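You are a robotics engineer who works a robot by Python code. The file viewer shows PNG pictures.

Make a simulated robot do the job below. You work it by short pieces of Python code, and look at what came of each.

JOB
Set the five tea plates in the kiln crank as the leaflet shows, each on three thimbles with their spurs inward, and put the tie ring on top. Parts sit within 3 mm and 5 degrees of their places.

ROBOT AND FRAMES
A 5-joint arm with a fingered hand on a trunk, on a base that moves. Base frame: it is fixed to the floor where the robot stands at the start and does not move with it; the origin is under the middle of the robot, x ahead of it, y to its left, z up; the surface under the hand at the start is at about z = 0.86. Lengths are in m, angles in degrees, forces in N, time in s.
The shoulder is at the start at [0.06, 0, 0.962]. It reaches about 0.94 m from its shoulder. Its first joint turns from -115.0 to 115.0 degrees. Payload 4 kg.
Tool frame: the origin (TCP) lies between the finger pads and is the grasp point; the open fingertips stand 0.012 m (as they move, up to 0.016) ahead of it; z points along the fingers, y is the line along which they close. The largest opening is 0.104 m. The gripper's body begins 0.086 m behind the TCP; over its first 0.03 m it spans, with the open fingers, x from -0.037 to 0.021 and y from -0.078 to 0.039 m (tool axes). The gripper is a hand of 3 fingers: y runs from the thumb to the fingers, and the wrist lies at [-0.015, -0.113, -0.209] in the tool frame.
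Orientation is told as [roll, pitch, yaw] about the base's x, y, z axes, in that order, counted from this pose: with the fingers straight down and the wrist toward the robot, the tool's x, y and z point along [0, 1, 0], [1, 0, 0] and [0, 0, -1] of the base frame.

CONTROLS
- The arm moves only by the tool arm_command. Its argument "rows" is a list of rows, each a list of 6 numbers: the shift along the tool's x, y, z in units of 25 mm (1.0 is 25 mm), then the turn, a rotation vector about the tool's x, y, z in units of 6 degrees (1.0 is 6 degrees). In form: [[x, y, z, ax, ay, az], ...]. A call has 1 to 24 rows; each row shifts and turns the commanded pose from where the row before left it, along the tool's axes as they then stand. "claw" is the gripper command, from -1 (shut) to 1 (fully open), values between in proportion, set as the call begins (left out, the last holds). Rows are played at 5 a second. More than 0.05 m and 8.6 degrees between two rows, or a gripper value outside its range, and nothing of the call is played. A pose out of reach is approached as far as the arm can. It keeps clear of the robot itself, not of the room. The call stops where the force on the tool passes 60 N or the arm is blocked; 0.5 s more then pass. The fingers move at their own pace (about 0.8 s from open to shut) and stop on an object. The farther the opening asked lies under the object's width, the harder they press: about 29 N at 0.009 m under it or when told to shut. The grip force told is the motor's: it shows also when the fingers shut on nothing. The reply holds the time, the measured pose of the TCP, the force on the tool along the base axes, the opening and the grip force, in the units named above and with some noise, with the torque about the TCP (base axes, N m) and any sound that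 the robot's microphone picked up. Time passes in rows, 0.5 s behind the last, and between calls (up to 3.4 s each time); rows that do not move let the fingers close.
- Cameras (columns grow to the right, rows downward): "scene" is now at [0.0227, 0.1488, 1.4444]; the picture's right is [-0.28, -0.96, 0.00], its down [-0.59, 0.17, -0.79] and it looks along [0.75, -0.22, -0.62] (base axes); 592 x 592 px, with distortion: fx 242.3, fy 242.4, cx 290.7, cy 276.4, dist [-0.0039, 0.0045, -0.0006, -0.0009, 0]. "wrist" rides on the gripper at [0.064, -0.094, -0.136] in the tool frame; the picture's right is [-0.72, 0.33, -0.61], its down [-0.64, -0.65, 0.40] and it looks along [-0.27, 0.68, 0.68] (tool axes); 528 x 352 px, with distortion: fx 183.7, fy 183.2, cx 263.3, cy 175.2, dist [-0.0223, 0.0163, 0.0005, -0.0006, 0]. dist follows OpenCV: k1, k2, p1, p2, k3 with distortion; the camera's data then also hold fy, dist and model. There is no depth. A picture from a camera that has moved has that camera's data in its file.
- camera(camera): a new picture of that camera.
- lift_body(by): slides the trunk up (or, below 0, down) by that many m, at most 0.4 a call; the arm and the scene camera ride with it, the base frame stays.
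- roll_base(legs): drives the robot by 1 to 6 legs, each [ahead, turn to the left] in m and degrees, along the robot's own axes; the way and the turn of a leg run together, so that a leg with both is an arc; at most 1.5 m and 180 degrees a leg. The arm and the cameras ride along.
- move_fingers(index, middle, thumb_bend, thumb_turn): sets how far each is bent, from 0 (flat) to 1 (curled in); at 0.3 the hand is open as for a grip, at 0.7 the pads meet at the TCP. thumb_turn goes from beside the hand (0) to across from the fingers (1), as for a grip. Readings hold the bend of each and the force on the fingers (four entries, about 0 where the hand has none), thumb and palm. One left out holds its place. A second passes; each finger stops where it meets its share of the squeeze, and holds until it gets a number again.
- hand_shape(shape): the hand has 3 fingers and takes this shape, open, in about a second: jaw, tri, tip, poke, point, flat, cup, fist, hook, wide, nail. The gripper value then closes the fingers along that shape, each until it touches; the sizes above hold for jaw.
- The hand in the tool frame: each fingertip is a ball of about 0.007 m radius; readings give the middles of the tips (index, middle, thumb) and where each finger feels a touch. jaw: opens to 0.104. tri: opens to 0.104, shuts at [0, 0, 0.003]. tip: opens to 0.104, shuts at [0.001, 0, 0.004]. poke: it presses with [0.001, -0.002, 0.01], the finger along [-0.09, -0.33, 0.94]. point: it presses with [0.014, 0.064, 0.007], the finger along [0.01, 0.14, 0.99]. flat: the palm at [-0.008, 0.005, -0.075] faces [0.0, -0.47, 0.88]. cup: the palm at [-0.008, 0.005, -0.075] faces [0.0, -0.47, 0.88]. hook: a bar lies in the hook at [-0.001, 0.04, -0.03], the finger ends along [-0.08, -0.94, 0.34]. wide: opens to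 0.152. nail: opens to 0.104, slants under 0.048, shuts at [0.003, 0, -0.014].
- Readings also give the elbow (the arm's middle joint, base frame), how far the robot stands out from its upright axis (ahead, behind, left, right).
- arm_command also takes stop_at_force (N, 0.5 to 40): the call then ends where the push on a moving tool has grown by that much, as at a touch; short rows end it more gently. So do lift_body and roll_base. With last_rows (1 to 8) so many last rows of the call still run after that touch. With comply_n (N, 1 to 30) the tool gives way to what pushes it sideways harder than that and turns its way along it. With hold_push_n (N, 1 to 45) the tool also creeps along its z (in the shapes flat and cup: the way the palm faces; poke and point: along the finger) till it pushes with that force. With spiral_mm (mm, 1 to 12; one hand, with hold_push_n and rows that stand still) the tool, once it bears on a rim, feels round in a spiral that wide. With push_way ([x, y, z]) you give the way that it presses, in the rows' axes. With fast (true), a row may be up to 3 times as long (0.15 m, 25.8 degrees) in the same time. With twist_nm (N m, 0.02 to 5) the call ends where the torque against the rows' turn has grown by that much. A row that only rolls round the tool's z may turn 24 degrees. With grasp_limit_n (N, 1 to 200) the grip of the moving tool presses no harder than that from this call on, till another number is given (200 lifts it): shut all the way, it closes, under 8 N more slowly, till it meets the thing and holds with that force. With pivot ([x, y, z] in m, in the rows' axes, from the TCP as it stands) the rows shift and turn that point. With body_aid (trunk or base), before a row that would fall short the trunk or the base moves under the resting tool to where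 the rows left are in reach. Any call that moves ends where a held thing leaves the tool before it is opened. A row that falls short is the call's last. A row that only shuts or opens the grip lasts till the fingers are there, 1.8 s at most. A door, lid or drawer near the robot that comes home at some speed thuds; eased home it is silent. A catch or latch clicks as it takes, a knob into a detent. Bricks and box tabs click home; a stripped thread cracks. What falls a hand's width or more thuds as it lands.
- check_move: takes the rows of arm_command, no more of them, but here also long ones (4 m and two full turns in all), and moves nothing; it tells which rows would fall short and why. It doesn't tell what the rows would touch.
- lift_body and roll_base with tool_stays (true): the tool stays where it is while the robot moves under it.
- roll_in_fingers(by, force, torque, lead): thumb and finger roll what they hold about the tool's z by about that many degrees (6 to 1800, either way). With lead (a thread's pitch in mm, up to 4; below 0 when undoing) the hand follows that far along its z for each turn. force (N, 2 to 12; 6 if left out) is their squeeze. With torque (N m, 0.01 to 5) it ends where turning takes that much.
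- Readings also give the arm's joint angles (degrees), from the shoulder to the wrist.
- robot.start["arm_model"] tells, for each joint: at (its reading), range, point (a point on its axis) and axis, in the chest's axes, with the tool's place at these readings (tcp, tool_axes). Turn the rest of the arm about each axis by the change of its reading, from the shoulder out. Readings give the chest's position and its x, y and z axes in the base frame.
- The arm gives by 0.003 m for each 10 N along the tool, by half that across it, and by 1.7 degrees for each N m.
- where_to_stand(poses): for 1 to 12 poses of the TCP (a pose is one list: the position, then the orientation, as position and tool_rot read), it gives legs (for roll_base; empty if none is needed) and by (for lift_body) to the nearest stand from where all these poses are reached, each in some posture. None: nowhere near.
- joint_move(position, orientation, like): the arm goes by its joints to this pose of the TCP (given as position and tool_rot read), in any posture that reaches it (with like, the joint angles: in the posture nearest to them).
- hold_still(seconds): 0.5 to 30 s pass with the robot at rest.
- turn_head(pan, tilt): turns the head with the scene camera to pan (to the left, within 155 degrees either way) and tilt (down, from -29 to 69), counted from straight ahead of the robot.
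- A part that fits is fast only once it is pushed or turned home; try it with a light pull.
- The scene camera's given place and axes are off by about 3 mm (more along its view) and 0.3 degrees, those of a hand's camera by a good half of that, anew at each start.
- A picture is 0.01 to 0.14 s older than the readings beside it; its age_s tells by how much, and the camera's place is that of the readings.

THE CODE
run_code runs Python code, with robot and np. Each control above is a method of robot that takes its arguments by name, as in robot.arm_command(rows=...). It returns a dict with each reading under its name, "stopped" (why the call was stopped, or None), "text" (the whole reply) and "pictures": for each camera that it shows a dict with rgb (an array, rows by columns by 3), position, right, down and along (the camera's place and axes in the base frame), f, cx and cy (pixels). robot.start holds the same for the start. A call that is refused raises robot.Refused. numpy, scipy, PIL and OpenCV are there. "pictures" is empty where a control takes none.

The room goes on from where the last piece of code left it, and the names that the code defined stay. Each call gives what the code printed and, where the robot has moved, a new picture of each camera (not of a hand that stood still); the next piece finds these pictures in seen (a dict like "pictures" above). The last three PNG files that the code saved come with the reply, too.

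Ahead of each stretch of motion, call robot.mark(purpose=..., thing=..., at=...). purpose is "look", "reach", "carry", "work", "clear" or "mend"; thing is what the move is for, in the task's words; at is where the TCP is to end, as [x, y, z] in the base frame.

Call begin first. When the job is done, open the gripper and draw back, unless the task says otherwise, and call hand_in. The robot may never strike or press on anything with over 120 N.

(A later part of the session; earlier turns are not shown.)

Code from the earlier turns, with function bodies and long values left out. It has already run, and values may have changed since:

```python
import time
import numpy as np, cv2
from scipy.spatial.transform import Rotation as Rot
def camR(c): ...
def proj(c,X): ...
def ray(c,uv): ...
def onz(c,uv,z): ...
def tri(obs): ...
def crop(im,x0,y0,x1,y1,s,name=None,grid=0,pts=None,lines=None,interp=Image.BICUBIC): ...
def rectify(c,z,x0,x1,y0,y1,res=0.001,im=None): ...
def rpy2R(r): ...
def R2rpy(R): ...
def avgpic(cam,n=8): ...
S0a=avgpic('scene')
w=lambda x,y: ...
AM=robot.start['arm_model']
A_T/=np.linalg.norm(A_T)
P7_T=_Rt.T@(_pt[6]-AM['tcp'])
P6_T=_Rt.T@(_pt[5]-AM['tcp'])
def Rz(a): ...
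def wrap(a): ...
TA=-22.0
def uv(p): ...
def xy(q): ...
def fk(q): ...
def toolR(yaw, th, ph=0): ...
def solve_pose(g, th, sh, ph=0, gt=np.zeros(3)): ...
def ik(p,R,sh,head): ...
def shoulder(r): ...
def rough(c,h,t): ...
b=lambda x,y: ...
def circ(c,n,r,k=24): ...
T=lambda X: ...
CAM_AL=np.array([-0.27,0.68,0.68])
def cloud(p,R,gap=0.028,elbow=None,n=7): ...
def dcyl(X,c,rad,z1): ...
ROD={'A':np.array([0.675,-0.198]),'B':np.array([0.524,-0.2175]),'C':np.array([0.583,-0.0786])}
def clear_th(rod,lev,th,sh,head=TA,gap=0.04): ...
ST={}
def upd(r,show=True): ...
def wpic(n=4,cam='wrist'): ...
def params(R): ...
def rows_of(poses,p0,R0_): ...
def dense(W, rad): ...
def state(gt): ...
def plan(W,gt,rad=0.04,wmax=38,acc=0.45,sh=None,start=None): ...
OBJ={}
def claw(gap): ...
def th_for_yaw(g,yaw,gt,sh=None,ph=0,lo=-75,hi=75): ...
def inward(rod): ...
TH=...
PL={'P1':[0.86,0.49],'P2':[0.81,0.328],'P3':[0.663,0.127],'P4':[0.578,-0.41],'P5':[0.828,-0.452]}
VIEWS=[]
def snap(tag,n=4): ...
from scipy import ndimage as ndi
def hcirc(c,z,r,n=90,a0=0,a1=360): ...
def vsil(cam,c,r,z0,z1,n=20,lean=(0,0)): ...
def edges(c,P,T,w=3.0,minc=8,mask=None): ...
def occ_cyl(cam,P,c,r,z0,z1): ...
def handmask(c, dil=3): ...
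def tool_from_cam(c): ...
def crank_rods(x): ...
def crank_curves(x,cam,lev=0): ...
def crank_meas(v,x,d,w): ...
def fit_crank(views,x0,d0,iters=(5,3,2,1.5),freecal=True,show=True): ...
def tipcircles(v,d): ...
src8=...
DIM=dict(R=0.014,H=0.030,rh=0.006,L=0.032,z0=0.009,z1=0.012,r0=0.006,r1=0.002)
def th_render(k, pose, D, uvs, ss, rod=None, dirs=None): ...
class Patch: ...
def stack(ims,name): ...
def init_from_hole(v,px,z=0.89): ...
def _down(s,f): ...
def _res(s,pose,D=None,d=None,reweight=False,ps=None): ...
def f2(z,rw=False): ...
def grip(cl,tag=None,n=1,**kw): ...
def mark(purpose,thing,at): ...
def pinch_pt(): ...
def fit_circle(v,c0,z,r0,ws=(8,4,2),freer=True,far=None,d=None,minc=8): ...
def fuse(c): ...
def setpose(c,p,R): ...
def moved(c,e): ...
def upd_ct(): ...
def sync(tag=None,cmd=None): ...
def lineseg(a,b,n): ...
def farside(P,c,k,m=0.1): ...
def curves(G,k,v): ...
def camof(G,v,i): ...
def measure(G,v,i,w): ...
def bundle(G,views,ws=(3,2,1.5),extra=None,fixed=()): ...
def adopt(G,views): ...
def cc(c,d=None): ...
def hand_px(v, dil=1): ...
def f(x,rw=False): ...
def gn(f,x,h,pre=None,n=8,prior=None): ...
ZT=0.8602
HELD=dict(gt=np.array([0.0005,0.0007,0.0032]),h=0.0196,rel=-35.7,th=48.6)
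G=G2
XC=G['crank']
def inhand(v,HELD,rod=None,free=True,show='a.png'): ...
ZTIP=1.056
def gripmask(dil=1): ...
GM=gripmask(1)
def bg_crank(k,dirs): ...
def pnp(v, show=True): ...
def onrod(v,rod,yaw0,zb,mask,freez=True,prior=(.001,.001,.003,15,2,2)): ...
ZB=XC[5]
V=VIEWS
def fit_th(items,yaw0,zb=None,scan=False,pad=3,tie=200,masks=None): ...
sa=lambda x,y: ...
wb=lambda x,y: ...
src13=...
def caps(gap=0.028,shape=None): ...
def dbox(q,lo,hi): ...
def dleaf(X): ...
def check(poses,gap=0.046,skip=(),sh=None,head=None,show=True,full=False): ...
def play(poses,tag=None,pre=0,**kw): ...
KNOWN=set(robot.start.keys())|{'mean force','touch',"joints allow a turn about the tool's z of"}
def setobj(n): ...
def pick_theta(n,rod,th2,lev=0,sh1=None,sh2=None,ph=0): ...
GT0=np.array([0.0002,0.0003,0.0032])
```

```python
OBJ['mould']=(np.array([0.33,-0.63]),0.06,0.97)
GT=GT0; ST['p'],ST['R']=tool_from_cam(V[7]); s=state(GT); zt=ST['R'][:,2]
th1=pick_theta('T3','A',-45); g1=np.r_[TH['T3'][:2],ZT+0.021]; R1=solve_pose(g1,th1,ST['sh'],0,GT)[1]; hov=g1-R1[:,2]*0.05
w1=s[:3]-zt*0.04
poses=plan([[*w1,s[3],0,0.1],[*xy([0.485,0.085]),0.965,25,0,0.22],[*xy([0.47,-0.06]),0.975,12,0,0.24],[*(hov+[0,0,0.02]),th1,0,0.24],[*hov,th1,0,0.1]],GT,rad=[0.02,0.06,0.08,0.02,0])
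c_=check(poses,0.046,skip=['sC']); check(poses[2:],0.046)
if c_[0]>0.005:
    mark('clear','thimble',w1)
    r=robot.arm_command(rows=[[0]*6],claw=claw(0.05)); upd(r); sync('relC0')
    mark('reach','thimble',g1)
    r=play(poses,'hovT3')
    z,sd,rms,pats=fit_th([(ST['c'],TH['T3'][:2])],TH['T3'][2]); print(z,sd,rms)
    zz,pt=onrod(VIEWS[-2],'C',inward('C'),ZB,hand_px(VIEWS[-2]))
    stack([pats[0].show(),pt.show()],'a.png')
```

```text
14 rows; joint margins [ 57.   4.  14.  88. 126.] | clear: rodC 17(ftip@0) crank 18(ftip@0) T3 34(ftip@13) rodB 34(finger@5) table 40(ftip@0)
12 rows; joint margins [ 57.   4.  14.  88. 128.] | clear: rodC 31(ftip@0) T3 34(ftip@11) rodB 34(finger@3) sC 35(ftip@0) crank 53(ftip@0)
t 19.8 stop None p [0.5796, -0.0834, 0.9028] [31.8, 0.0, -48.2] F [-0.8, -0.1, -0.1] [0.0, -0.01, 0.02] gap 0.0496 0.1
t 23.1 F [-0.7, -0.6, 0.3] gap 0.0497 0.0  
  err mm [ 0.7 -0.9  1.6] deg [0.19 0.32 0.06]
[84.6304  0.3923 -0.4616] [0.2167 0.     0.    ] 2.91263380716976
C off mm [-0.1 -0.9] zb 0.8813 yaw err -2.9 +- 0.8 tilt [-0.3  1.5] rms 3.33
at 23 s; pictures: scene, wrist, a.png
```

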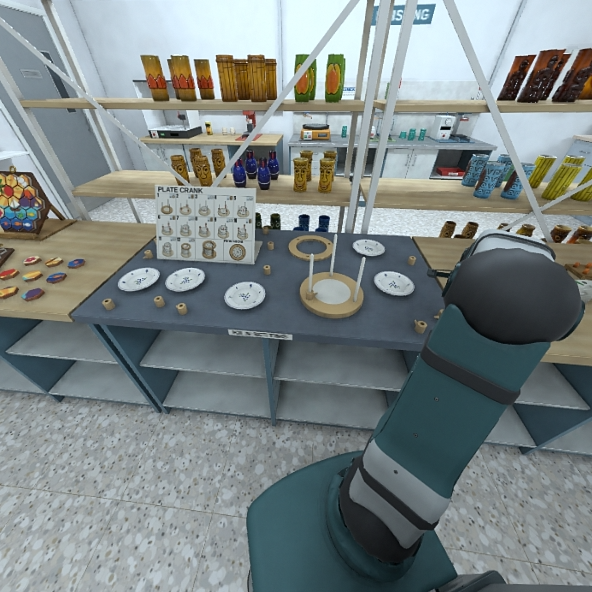

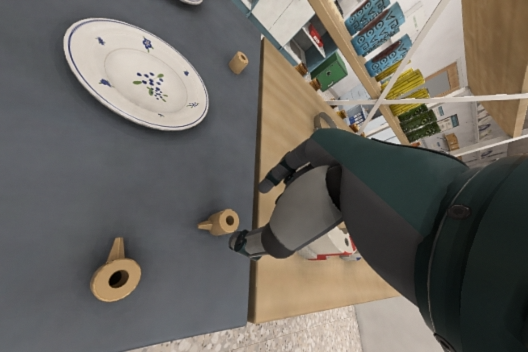

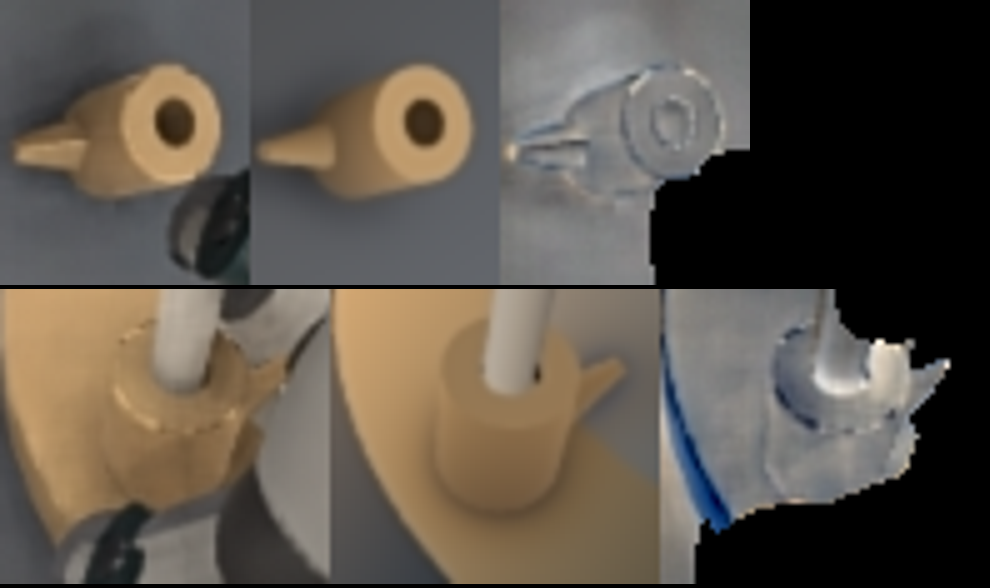

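```python
v=VIEWS[-1]
stack([np.hstack([np.array(crop(v['rgb'],85,230,150,305,10,grid=10)),np.array(crop(v['rgb'],190,190,255,265,10,grid=10))]),np.hstack([np.array(crop(V[1]['rgb'],205,200,260,250,10,grid=10)),np.array(crop(V[5]['rgb'],230,180,285,230,10,grid=10))])],'a.png')
```

```text
at 23 s; pictures: a.png
```

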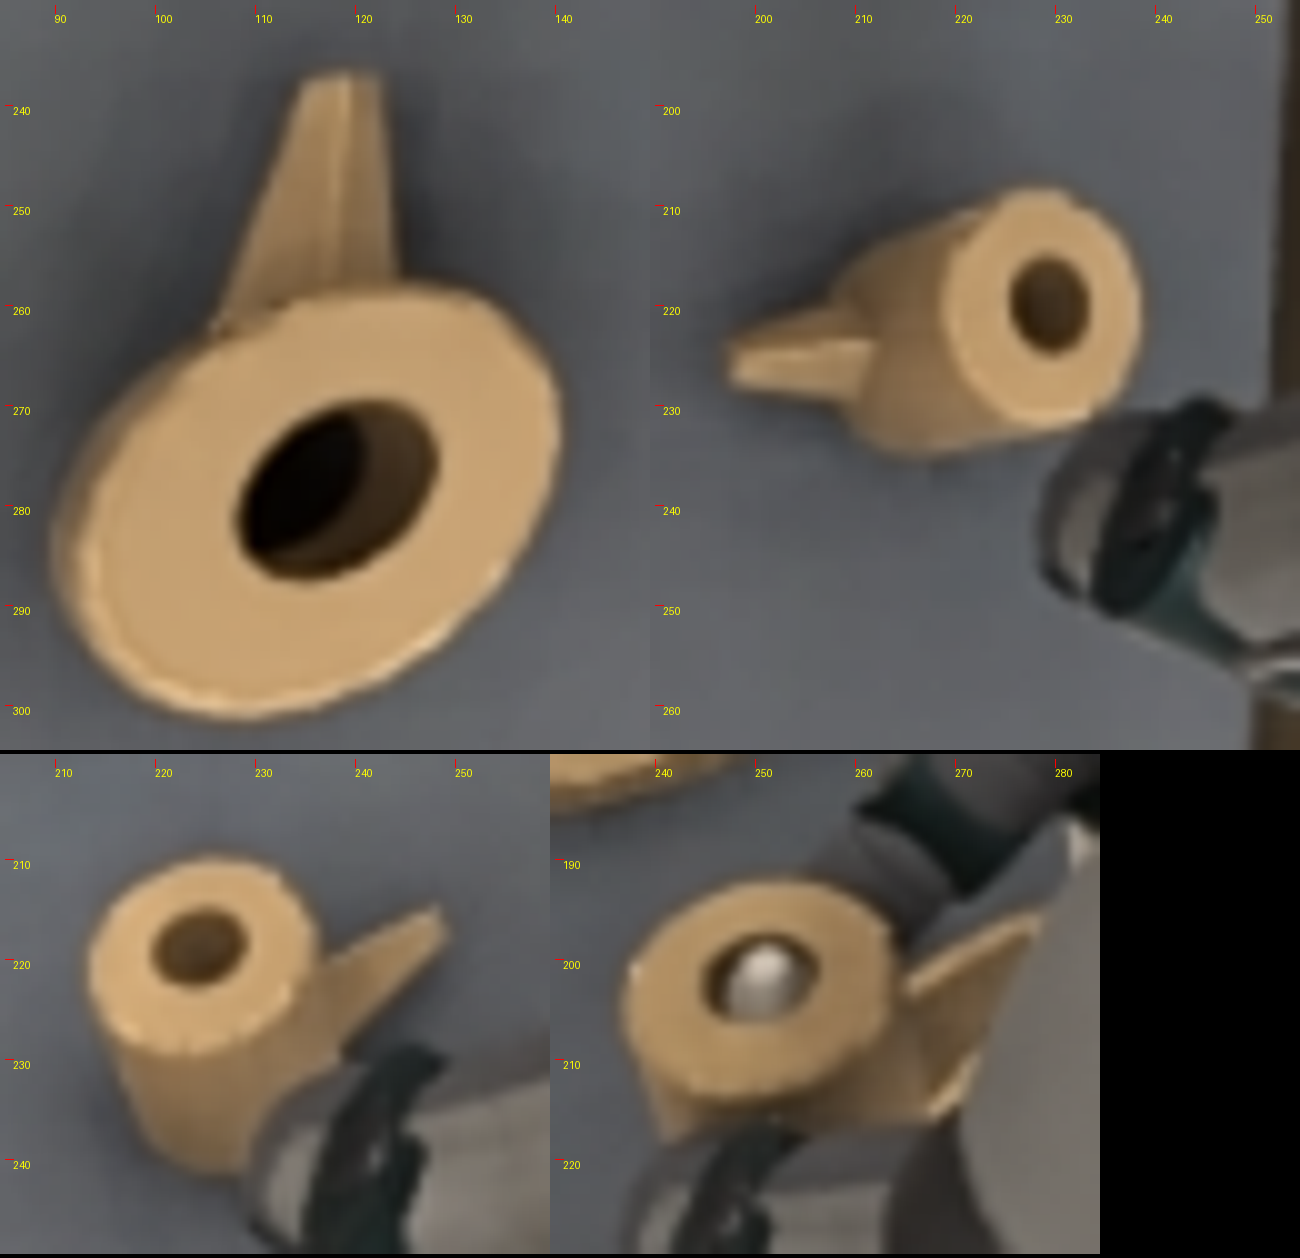

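```python
i0=src8.index("    A=np.array([0.010,0,D['z0']])"); i1=src8.index("    if rod is not None:\n        o2")
new='''    Vx=np.array([[0.011,D['w0'],D['m0']],[0.011,-D['w0'],D['m0']],[0.011,0,D['t0']],[D['L'],D['w1'],D['z1']],[D['L'],-D['w1'],D['z1']],[D['L'],0,D['t1']]])
    Eq=ConvexHull(Vx).equations; den=d@Eq[:,:3].T; num=-(Eq[:,:3]@o+Eq[:,3]); tt=num/np.where(np.abs(den)<1e-12,1e-12,den)
    tin=np.where(den<0,tt,-np.inf); j=tin.argmax(1); t=tin.max(1); m=(t<np.where(den>0,tt,np.inf).min(1))&(t<T)&(t>0)
    T[m]=t[m]; lab[m]=4; N[m]=Eq[j[m],:3]; Hh[m]=(o[0]+t[m]*d[m,0]-0.011)/0.018-0.5; N[m,2]=(N[m,0]>0.9)*1.0
'''
src8b='from scipy.spatial import ConvexHull\n'+src8[src8.index('def th_render'):i0]+new+src8[i1:src8.index('class Patch')]
open('lib8b.py','w').write(src8b); exec(src8b)
DIM.update(w0=0.005,m0=0.003,t0=0.0135,w1=0.002,z1=0.0105,t1=0.014,L=0.029)
v=VIEWS[-1]; v['use']=['P4','front']; pnp(v)
obs=[(V[1],[0.468,-0.306],0),(V[2],[0.468,-0.306],0),(V[0],TH['T2'][:2],1),(v,init_from_hole(v,(117.8,278.3),0.8903),1),(V[0],TH['T3'][:2],2),(v,init_from_hole(v,(229.4,219.8),0.8903),2)]
pats=[Patch(w,[*q_,ZT,0],mask=hand_px(w),pad=3) for w,q_,j in obs]; pats[4].ok[:,313-pats[4].x0:]=False
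for p in pats:
    p.ss_=p.ss
keys=['R','H','rh','L','w0','m0','t0','w1','z1','t1']
def f(x,rw=False):
    D=dict(zip(keys,x[15:])); return np.concatenate([p.res([x[3+2*i],x[4+2*i],ZT,x[obs[i][2]]],D,reweight=rw) for i,p in enumerate(pats)])
t0=time.time()
x,sd,rms=gn(f,np.r_[-125,-10,84,np.concatenate([o[1] for o in obs]),[DIM[k] for k in keys]],[1.5]*3+[.0003]*22,pre=lambda x:f(x,True),n=8)
print(x[:15],dict(zip(keys,x[15:].round(4))),rms,time.time()-t0); f(x); DIM.update(dict(zip(keys,x[15:])))
for i,p in enumerate(pats):
    z,sd,rms=gn(lambda z:p.res([z[0],z[1],ZT,z[2]]),[x[3+2*i],x[4+2*i],x[obs[i][2]]],[.0003,.0003,1.5],n=4); print(z,sd[2].round(2),round(rms,2))
stack([p.show(4) for p in pats],'a.png')
```

```text
pnp [-0.4 -0.5  0.2  0.5 -0.1  0.1] [(112, 0.42)]
[-126.1508   -8.7123   83.9539    0.4679   -0.3063    0.4678   -0.3061    0.3709   -0.3631    0.3711   -0.363     0.3917   -0.4626    0.392    -0.4624] {'R': np.float64(0.0128), 'H': np.float64(0.0298), 'rh': np.float64(0.0053), 'L': np.float64(0.029), 'w0': np.float64(0.0061), 'm0': np.float64(0.0064), 't0': np.float64(0.0171), 'w1': np.float64(0.0021), 'z1': np.float64(0.0122), 't1': np.float64(0.0167)} 2.7542593107146827 81.04968404769897
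[   0.4679   -0.3063 -126.1508] 0.16 2.04
[   0.4678   -0.3061 -126.1508] 0.51 1.83
[ 0.371  -0.363  -8.7501] 0.23 2.43
[ 0.3711 -0.363  -8.7123] 0.09 3.23
[ 0.3917 -0.4626 83.4499] 0.4 2.38
[ 0.392  -0.4624 84.0924] 0.17 2.8
at 23 s; pictures: a.png
```

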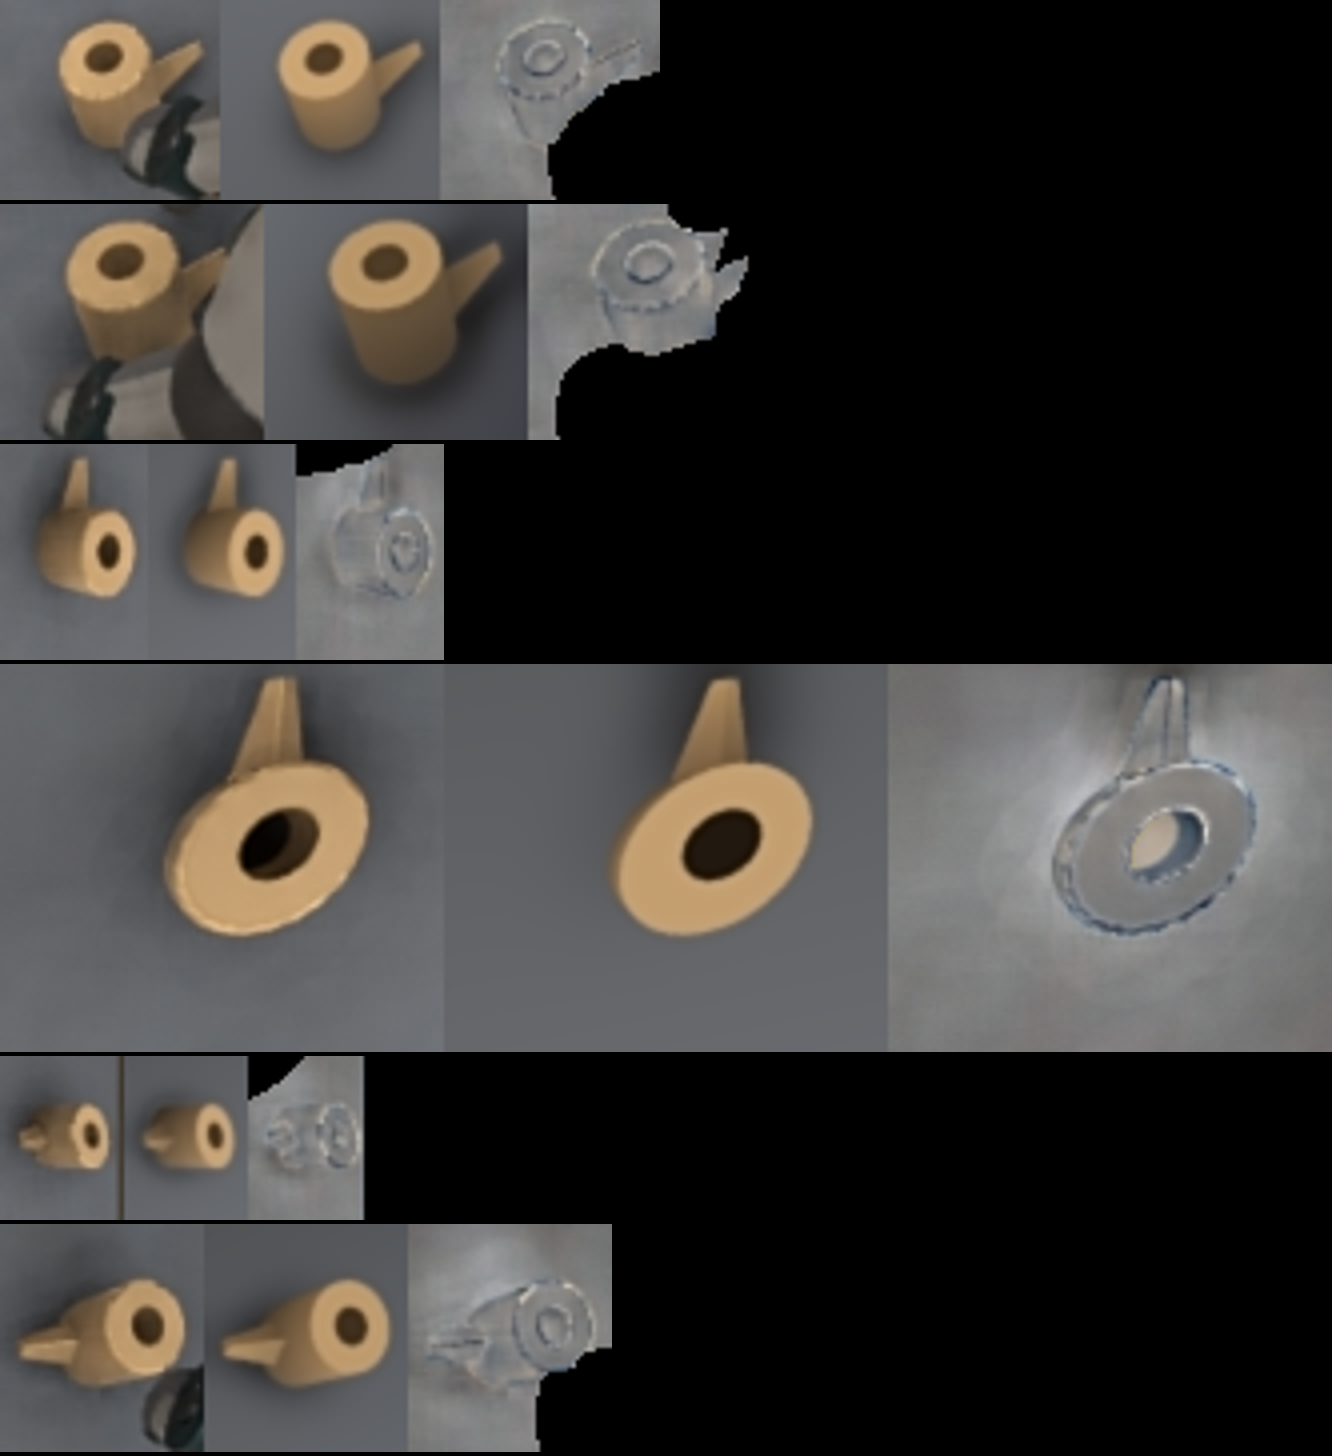

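```python
TH['T3']=[0.392,-0.4624,84.0]; TH['T2']=[0.3711,-0.363,-8.7]; setobj('T2')
for w_,m_ in((V[6],GM),(V[8],hand_px(V[8]))):
    pnp(w_); onrod(w_,'C',inward('C'),0.980 if w_ is V[6] else ZB,m_)
def flat_fit(v,q0,yaw0,mask):
    pt=Patch(v,[*q0,ZT,yaw0],mask=mask,pad=3); f=lambda z,rw=False:pt.res([z[0],z[1],ZT,z[2]],reweight=rw)
    z,sd,rms=gn(f,[*q0,yaw0],[.0003,.0003,1.5],pre=lambda z:f(z,True),prior=[.01,.01,8]); f(z); return z,sd,rms,pt
def do_pick(n,th1,gh=0.0215,ph=0):
    global HELD,GT
    g1=np.r_[TH[n][:2],ZT+gh]; poses=plan([[*g1,th1,ph,0.08]],GT0); c_=check(poses,0.048,skip=[n]); assert c_[0]>0.003
    mark('reach','thimble',poses[-1][0]); play(poses,'at'+n); v0=ST['c']
    z0,sd0,rms,pt0=flat_fit(v0,TH[n][:2],TH[n][2],hand_px(v0)); off=ST['R'].T@(np.r_[z0[:2],(ST['p']+ST['R']@GT0)[2]]-ST['p'])-GT0
    print(' before',z0,sd0[2].round(1),'off in tool mm',(off*1000).round(1))
    if abs(off[0])>0.003 or abs(off[2])>0.003: print('NOT CENTRED'); stack([pt0.show()],'a.png'); return False
    r=grip(-1,'grip'+n,grasp_limit_n=4); v=ST['c']
    z,sd,rms,pt=flat_fit(v,(ST['p']+ST['R']@GT0)[:2],z0[2],GM); g=ST['p']+ST['R']@GT0; yw,th,ph_=params(ST['R'])
    GT=ST['R'].T@(np.r_[z[:2],g[2]]-ST['p']); HELD=dict(n=n,gt=GT,h=g[2]-ZT,rel=float(wrap(z[2]-yw)),th=th,ph=ph_,rel0=float(wrap(z0[2]-yw)))
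    print(' after',z,sd[2].round(1),round(rms,1),HELD); stack([pt0.show(),pt.show()],'a.png'); OBJ.pop(n,None); return True
ST['p'],ST['R']=tool_from_cam(VIEWS[-1])
th1=pick_theta('T3','A',-45); print(th1)
do_pick('T3',th1)
```

```text
pnp [-0.5  0.1 -0.6  0.5 -1.4  0.6] [(258, 0.21)]
C off mm [-0.1  0.1] zb 0.9795 yaw err 1.8 +- 0.3 tilt [0.9 1.3] rms 2.96
pnp [-0.3 -0.3 -0.3  0.1  0.1 -0.5] [(101, 0.4)]
C off mm [-0.4 -1.2] zb 0.8813 yaw err -3.5 +- 0.7 tilt [-1.1  1.9] rms 3.25
-6.488455065454696
5 rows; joint margins [ 57.  34.  40.  91. 161.] | clear: table 14(ttip@4) T2 39(thumb@4) mould 78(palm@4) P4 88(finger@4) rodB 154(cam@0)
t 24.4 F [0.7, -0.5, 0.5] gap 0.0497 0.0  
  err mm [ 0.1  0.2 -0.7] deg [-0.27 -0.1   0.08]
 before [ 0.3926 -0.4624 84.1129] 0.2 off in tool mm [ 0.3  0.5 -0. ]
t 26.1 stop None p [0.3926, -0.4626, 0.884] [-6.6, -0.3, -46.5] F [0.7, -1.0, -0.3] [0.02, -0.02, 0.01] gap 0.0186 3.7
  tips [[0.0003, 0.0164, 0.0041], [-0.0082, -0.0048, -0.0512], [-0.0004, -0.0204, 0.0031]] ff [5.5, 0.0, 0.0, 0.0, 5.6, 0.0]
 after [ 0.3915 -0.4613 83.6694] 0.2 2.6 {'n': 'T3', 'gt': array([ 0.0004, -0.0009,  0.0032]), 'h': np.float64(0.021009428922525553), 'rel': 130.19773538562026, 'th': np.float64(-6.602802810723445), 'ph': np.float64(-0.2897954523982721), 'rel0': 130.6411922212228}
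at 26 s; pictures: scene, wrist, a.png
```

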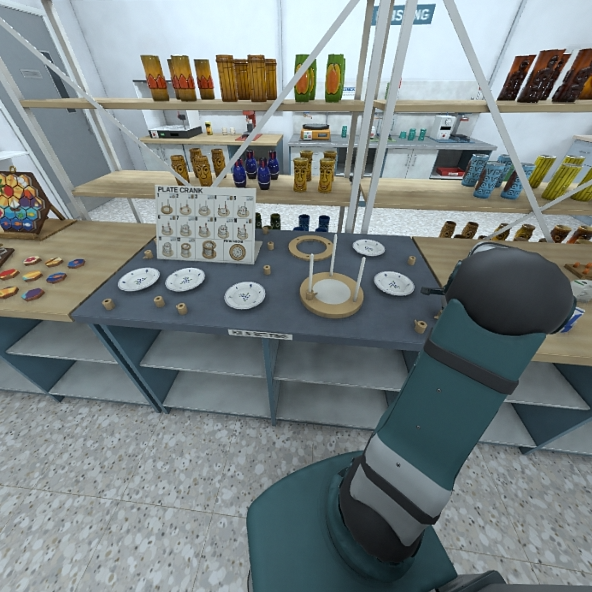

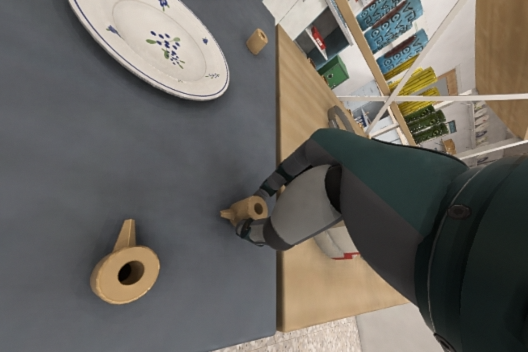

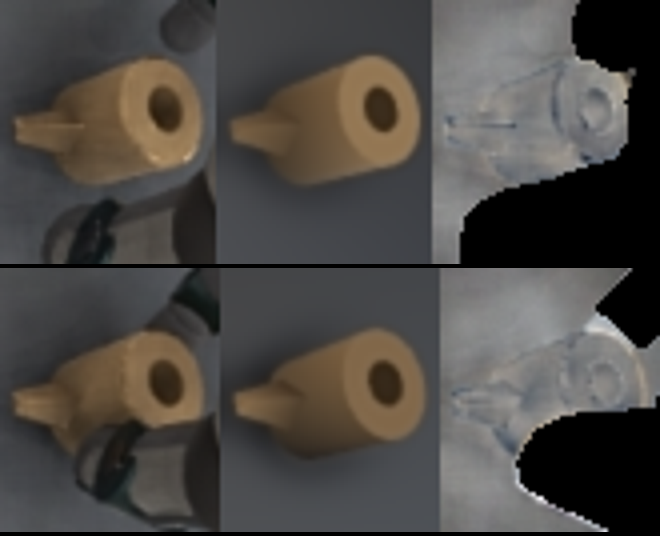

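```python
def held_clear(poses,rad=0.029):
    best=(1,'',0)
    for i,(p,R) in enumerate(poses[:-2]):
        g=np.array([p+R@HELD['gt']-[0,0,HELD['h']]])
        for n,(c,r_,z1) in list(OBJ.items())+[('rod'+k,(q,0.005,ZTIP)) for k,q in ROD.items()]: best=min(best,(round(float(dcyl(g,c,r_+rad,z1)[0]),4),n,i))
        best=min(best,(round(float(dleaf(g+[0,0,0.015])[0]-rad),4),'leaf',i))
    return best
def carry(rod,via=None,lift=0.05,dry=False):
    s=state(GT); q=ROD[rod]; th,ph=HELD['th'],HELD['ph']; zh=ZTIP+HELD['h']
    if via is None:
        d=q-s[:2]; L=np.linalg.norm(d); via=[[*(s[:2]+d*max(0.05,1-0.2/L)),zh+0.035]]
    W=([[s[0],s[1],s[2]+lift,th,ph,0.15]] if lift else [])+[[*w[:3],w[3] if len(w)>3 else th,ph,0.24] for w in via]+[[q[0],q[1],zh+0.03,th,ph,0.24],[q[0],q[1],zh+0.008,th,ph,0.08]]
    poses=plan(W,GT,rad=([0.035] if lift else [])+[0.08]*len(via)+[0.02,0]); c_=check(poses,0.026); hc=held_clear(poses); print('held',hc)
    if dry: return poses
    assert c_[0]>0.004 and c_[1]>0.5 and hc[0]>0.008
    mark('carry','thimble',np.r_[q,ZB+0.03*ST.get('lev',0)+HELD['h']+0.003]); play(poses,'over'+rod)
    v=ST['c']; v['use']=[n for n in('ring','P5','P4') if n in OBJ]; v['mask']=handmask(v,4)|heldmask(v); M=pnp(v)
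    z,pt,pz=inhand(v,HELD); print('bottom-rod mm',((np.array(pz[:2])-q)*1000).round(1),'state-rod',((state(GT)[:2]-q)*1000).round(1),state(GT)[2])
    stack([pt.show(),np.array(crop(v['rgb'],0,0,400,352,2,pts=np.vstack([e[ok] for e,n,ok in M])))],'a.png'); return z
def heldmask(v):
    p,R=tool_from_cam(v); g=p+R@HELD['gt']; yw=params(R)[0]+HELD['rel']; k=cc(v); m=np.zeros((352,528),np.uint8)
    P=np.vstack([hcirc(g,g[2]-HELD['h']+dz,0.015,16)[0] for dz in(0,0.03)]+[g+Rz(yw)@[0.031,e,dz] for e in(-.004,.004) for dz in(-0.012,-0.002)])
    cv2.fillConvexPoly(m,cv2.convexHull(proj(k,P).round().astype(np.int32)),1); return ndi.binary_dilation(m>0,iterations=2)
def bg_all(k,dirs):
    o=k['position']; L=bg_crank(k,dirs)
    if 'ring' in OBJ:
        X=o+((0.870-o[2])/dirs[:,2])[:,None]*dirs; r=np.hypot(*(X[:,:2]-G['ring'][:2]).T); L.append((r<0.1038)&(r>0.0696))
    X=o+((0.874-o[2])/dirs[:,2])[:,None]*dirs; m=np.zeros(len(X),bool)
    for n,c in PL.items():
        if n in OBJ: m|=np.hypot(*(X[:,:2]-c).T)<0.0707
    L.append(m&L[1]); return L
def inhand(v,HELD,rod=None,prior=(.002,.002,.002,10,4,4)):
    p,R=tool_from_cam(v); g=p+R@HELD['gt']; yw=params(R)[0]; z0=[g[0],g[1],g[2]-HELD['h'],yw+HELD['rel'],0,0]
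    pt=Patch(v,z0,mask=GM,pad=3,rod=rod,bg=bg_all)
    def ps(z):
        Rm=Rot.from_rotvec([z[4],z[5],0],degrees=True).as_matrix(); b=np.array(z[:3])-Rm@[0,0,HELD['h']]; return [*b,z[3],z[4],z[5]]
    z,sd,rms=gn(lambda z:pt.res(ps(z)),[*g,z0[3],0,0],[.0003,.0003,.0003,1.5,1,1],pre=lambda z:pt.res(ps(z),reweight=True),prior=prior)
    pt.res(ps(z)); print('in tool',R.T@(z[:3]-p),'rel',round(float(wrap(z[3]-yw)),1),'+-',sd[3].round(1),'yaw',round(z[3],1),'tilt',z[4:].round(1),'rms',round(rms,2)); return z,pt,ps(z)
z=carry('A',via=[[0.50,-0.40,1.10]])
```

```text
14 rows; joint margins [ 57.  31.  41.  59. 161.] | clear: table 22(ttip@0) rodA 24(ttip@13) T2 48(thumb@0) mould 78(palm@0) rodB 83(ttip@9)
held (0.0294, 'rodA', 11)
t 29.3 F [-0.1, 0.4, -0.5] gap 0.0165 4.3  
  err mm [-0.4 -0.3  1.7] deg [-0.23 -0.04  0.19]
pnp [-0.8  0.4 -0.3  0.4 -1.   1.3] [(388, 0.36)]
in tool [ 0.0008 -0.0007  0.0043] rel 126.1 +- 0.3 yaw 116.1 tilt [0.5 2.2] rms 3.07
bottom-rod mm [-1.8  0.5] state-rod [-1.2  0.1] 1.0864208281640872
at 29 s; pictures: scene, wrist, a.png
```

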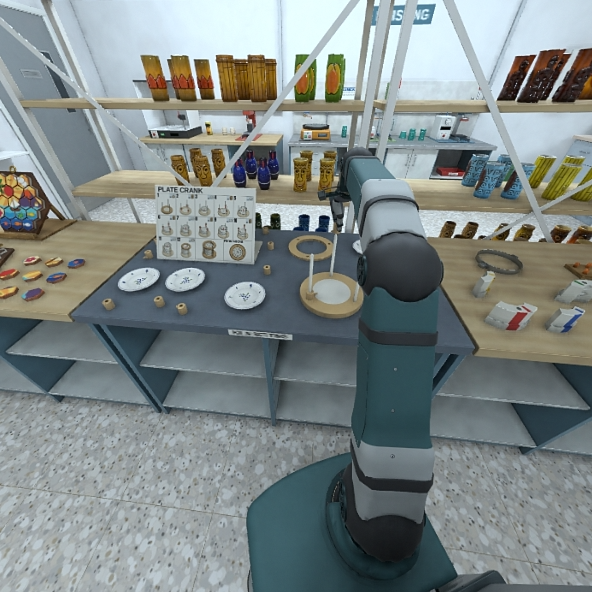

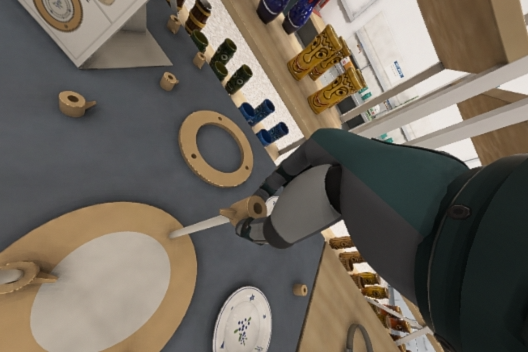

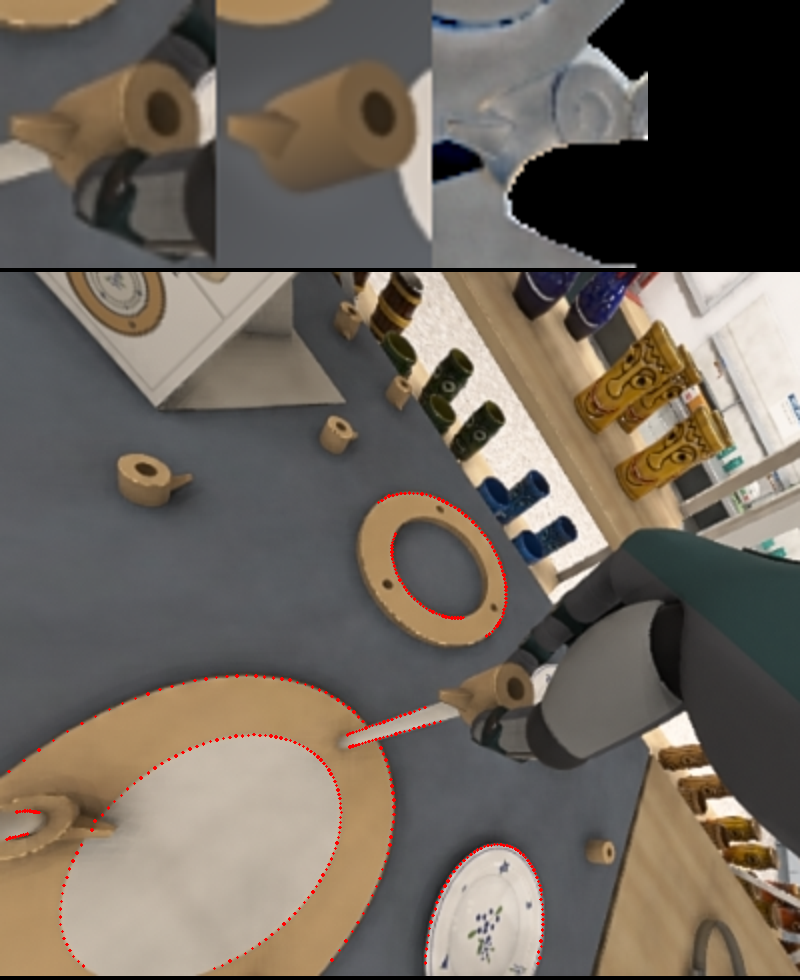

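```python
v=ST['c']; vg=[w for w in VIEWS if w['tag']=='gripT3'][0]
print(ST['r']['text'])
z,pt,pz=inhand(v,HELD,prior=(.002,.002,.002,10,.3,.3)); inhand(vg,HELD)
zz,ptC=onrod(v,'C',inward('C'),ZB,None)
ims=[np.hstack([np.array(crop(w['rgb']*1.3,210,180,290,250,8,grid=10)) for w in(vg,v)]),ptC.show(5)]
for n in('M1','M2','M3','M4','T4'):
    z_,sd,rms,pats=fit_th([(v,TH[n][:2])],TH[n][2],scan=True); print(n,wrap(z_[0]-TA).round(1),sd[0].round(1),uv(z_[1:]),round(rms,1)); ims.append(pats[0].show(5)); TH[n][2]=float(wrap(z_[0]))
stack(ims,'a.png'); crop(v['rgb'],100,0,260,100,8,'b.png',grid=10)
```

```text
t: 29.3
position: [0.6727, -0.201, 1.0899]
tool_rot: [-6.9, -0.4, -10.1]
wrist_force: [-0.1, 0.4, -0.5]
ft_torque: [-0.03, 0.01, -0.01]
finger_gap: 0.0165
grip_force: 4.3
shape: tip
bend: [0.62, 0.98, 0.63, 1.0]
finger forces: [5.2, 0.0, 0.0, 0.1, 5.2, 0.1]
fingertips: [[0.0003, 0.0164, 0.0041], [-0.0085, -0.0025, -0.0555], [-0.0001, -0.0201, 0.0039]]
touch: [[0.0, 0.0115, 0.0033], -, [-0.0004, -0.0138, 0.0035]]
joint angles: [18.9, 24.7, 0.0, 64.1, 0.0, 53.3, -11.1]
elbow: [0.2263, -0.0553, 1.256]
joints allow a turn about the tool's z of: [0.0, 0.0]
trunk travel left (down, up): [-0.475, 0.515]
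robot x, y, heading: [-0.0008, -0.0005, -0.0]
stands out: [0.716, 0.286, 0.326, 0.326]
chest position: [-0.0005, 0.0005, 0.9617]
chest axes: [[1.0, 0.0, 0.0], [0.0, 1.0, 0.0], [0.0, 0.0, 1.0]]
head pan, tilt: [-16.3, 38.2]
in tool [ 0.0007 -0.0004  0.0046] rel 126.8 +- 0.3 yaw 116.7 tilt [-0.   0.4] rms 3.1
in tool [ 0.0004 -0.0008  0.0036] rel 130.0 +- 0.2 yaw 83.5 tilt [1.6 0.5] rms 2.67
C off mm [ 1.7 -4.3] zb 0.8894 yaw err -2.5 +- 0.3 tilt [-14.4  -1.4] rms 3.91
Traceback (most recent call last):
  File "code39", line 8, in <module>
    z_,sd,rms,pats=fit_th([(v,TH[n][:2])],TH[n][2],scan=True); print(n,wrap(z_[0]-TA).round(1),sd[0].round(1),uv(z_[1:]),round(rms,1)); ims.append(pats[0].show(5)); TH[n][2]=float(wrap(z_[0]))
                   ~~~~~~^^^^^^^^^^^^^^^^^^^^^^^^^^^^^^^^^^^^
  File "code30", line 13, in fit_th
    off=((w[:,0]>1.085)|(w[:,1]>0.905)|(w[:,1]<-0.33)|(w[:,0]<0.44)).reshape(U.shape); p.basis([*q,zb,0],{**DIM,'L':0.011}); p.ok&=~(ndi.binary_dilation(off)&(p.al<0.95)); p.wt=p.ok.astype(float); pats.append(p)
                                                                                       ~~~~~~~^^^^^^^^^^^^^^^^^^^^^^^^^^^^^
scipy.spatial._qhull.QhullError: QH6013 qhull input error: input is less than 3-dimensional since all points have the same x coordinate 0.011

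While executing:  | qhull i Qt
Options selected for Qhull 2020.2.r 2020/08/31:
  run-id 1141511931  incidence  Qtriangulate  _pre-merge  _zero-centrum
  _max-width 0.012  Error-roundoff 2.4e-17  _one-merge 1.7e-16
  _near-inside 8.3e-16  Visible-distance 4.7e-17  U-max-coplanar 4.7e-17
  Width-outside 9.5e-17  _wide-facet 2.8e-16  _maxoutside 1.9e-16
at 29 s; pictures: none, as the robot has not moved
```

```python
def fit_th(items,yaw0,zb=None,scan=False,pad=3,tie=200,masks=None):
    zb=ZT if zb is None else zb
    qs=[init_from_hole(v,px,zb+DIM['H']) if np.max(np.abs(px))>3 else np.array(px) for v,px in items]
    pats=[]
    for i,((v,px),q) in enumerate(zip(items,qs)):
        m=hand_px(v) if v['rgb'].shape[1]==528 else np.zeros((592,592),bool)
        if masks is not None and masks[i] is not None: m=m|masks[i]
        k=cc(v); p=Patch(v,[*q,zb,0],mask=m,pad=pad); p.tie=tie; p.tie2=tie/10
        U,Vv=np.meshgrid(np.arange(p.x0,p.x1),np.arange(p.y0,p.y1)); X=onz(k,np.c_[U.ravel(),Vv.ravel()],ZT); w=uv(X)
        off=((w[:,0]>1.085)|(w[:,1]>0.905)|(w[:,1]<-0.33)|(w[:,0]<0.44)).reshape(U.shape); p.basis([*q,zb,0],{**DIM,'L':0.012}); p.ok&=~(ndi.binary_dilation(off)&(p.al<0.95)); p.wt=p.ok.astype(float); pats.append(p)
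    def f(z,rw=False): return np.concatenate([p.res([z[1+2*i],z[2+2*i],zb,z[0]],reweight=rw) for i,p in enumerate(pats)])
    z=np.r_[yaw0 or 0,np.concatenate(qs)]; h=[2]+[.0005]*(2*len(qs))
    if scan or yaw0 is None:
        for rep in range(2):
            for p in pats: p.wt=p.ok.astype(float)
            ys=np.arange(0,360,8.); E=[np.log1p((f(np.r_[y,z[1:]])/15)**2).sum() for y in ys]; z[0]=ys[np.argmin(E)]
            z,sd,rms=gn(f,z,h,pre=lambda z:f(z,True),n=3)
    if max(p.w for p in pats)>35:
        for p in pats: p.tie,p.tie2=5,0.3
    z,sd,rms=gn(f,z,h,pre=lambda z:f(z,True),n=6); f(z)
    return z,sd,rms,pats
ims=[np.hstack([np.array(crop(w['rgb']*1.3,210,180,290,250,8,grid=10)) for w in(vg,v)]),ptC.show(5)]
for n in('M1','M2','M3','M4','T4'):
    z_,sd,rms,pats=fit_th([(v,TH[n][:2])],TH[n][2],scan=True); print(n,wrap(z_[0]-TA).round(1),sd[0].round(1),uv(z_[1:]),round(rms,1)); ims.append(pats[0].show(5)); TH[n][2]=float(wrap(z_[0]))
stack(ims,'a.png'); crop(v['rgb'],100,0,260,100,8,'b.png',grid=10)
k=cc(v); q=ROD['C']; 
L=[proj(k,np.array([[*q,ZB+0.017],[*(q+Rz(inward('C')+a)[:2,0]*0.029),ZB+0.017]])) for a in(-5,0,5)]
crop(v['rgb']*1.3,0,250,80,305,14,'c.png',lines=L+[proj(k,hcirc(q,ZB+0.03,0.0128)[0])])
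```

```text
M1 -1.6 0.4 [0.7183 0.3125] 3.0
M2 -1.2 0.7 [0.9015 0.3296] 2.5
M3 -122.0 1.0 [1.0451 0.3794] 1.9
M4 54.0 16670.5 [1.0359 0.478 ] 2.4
T4 -43.0 15833.0 [ 0.8428 -0.2728] 2.3
at 29 s; pictures: a.png, b.png, c.png
```

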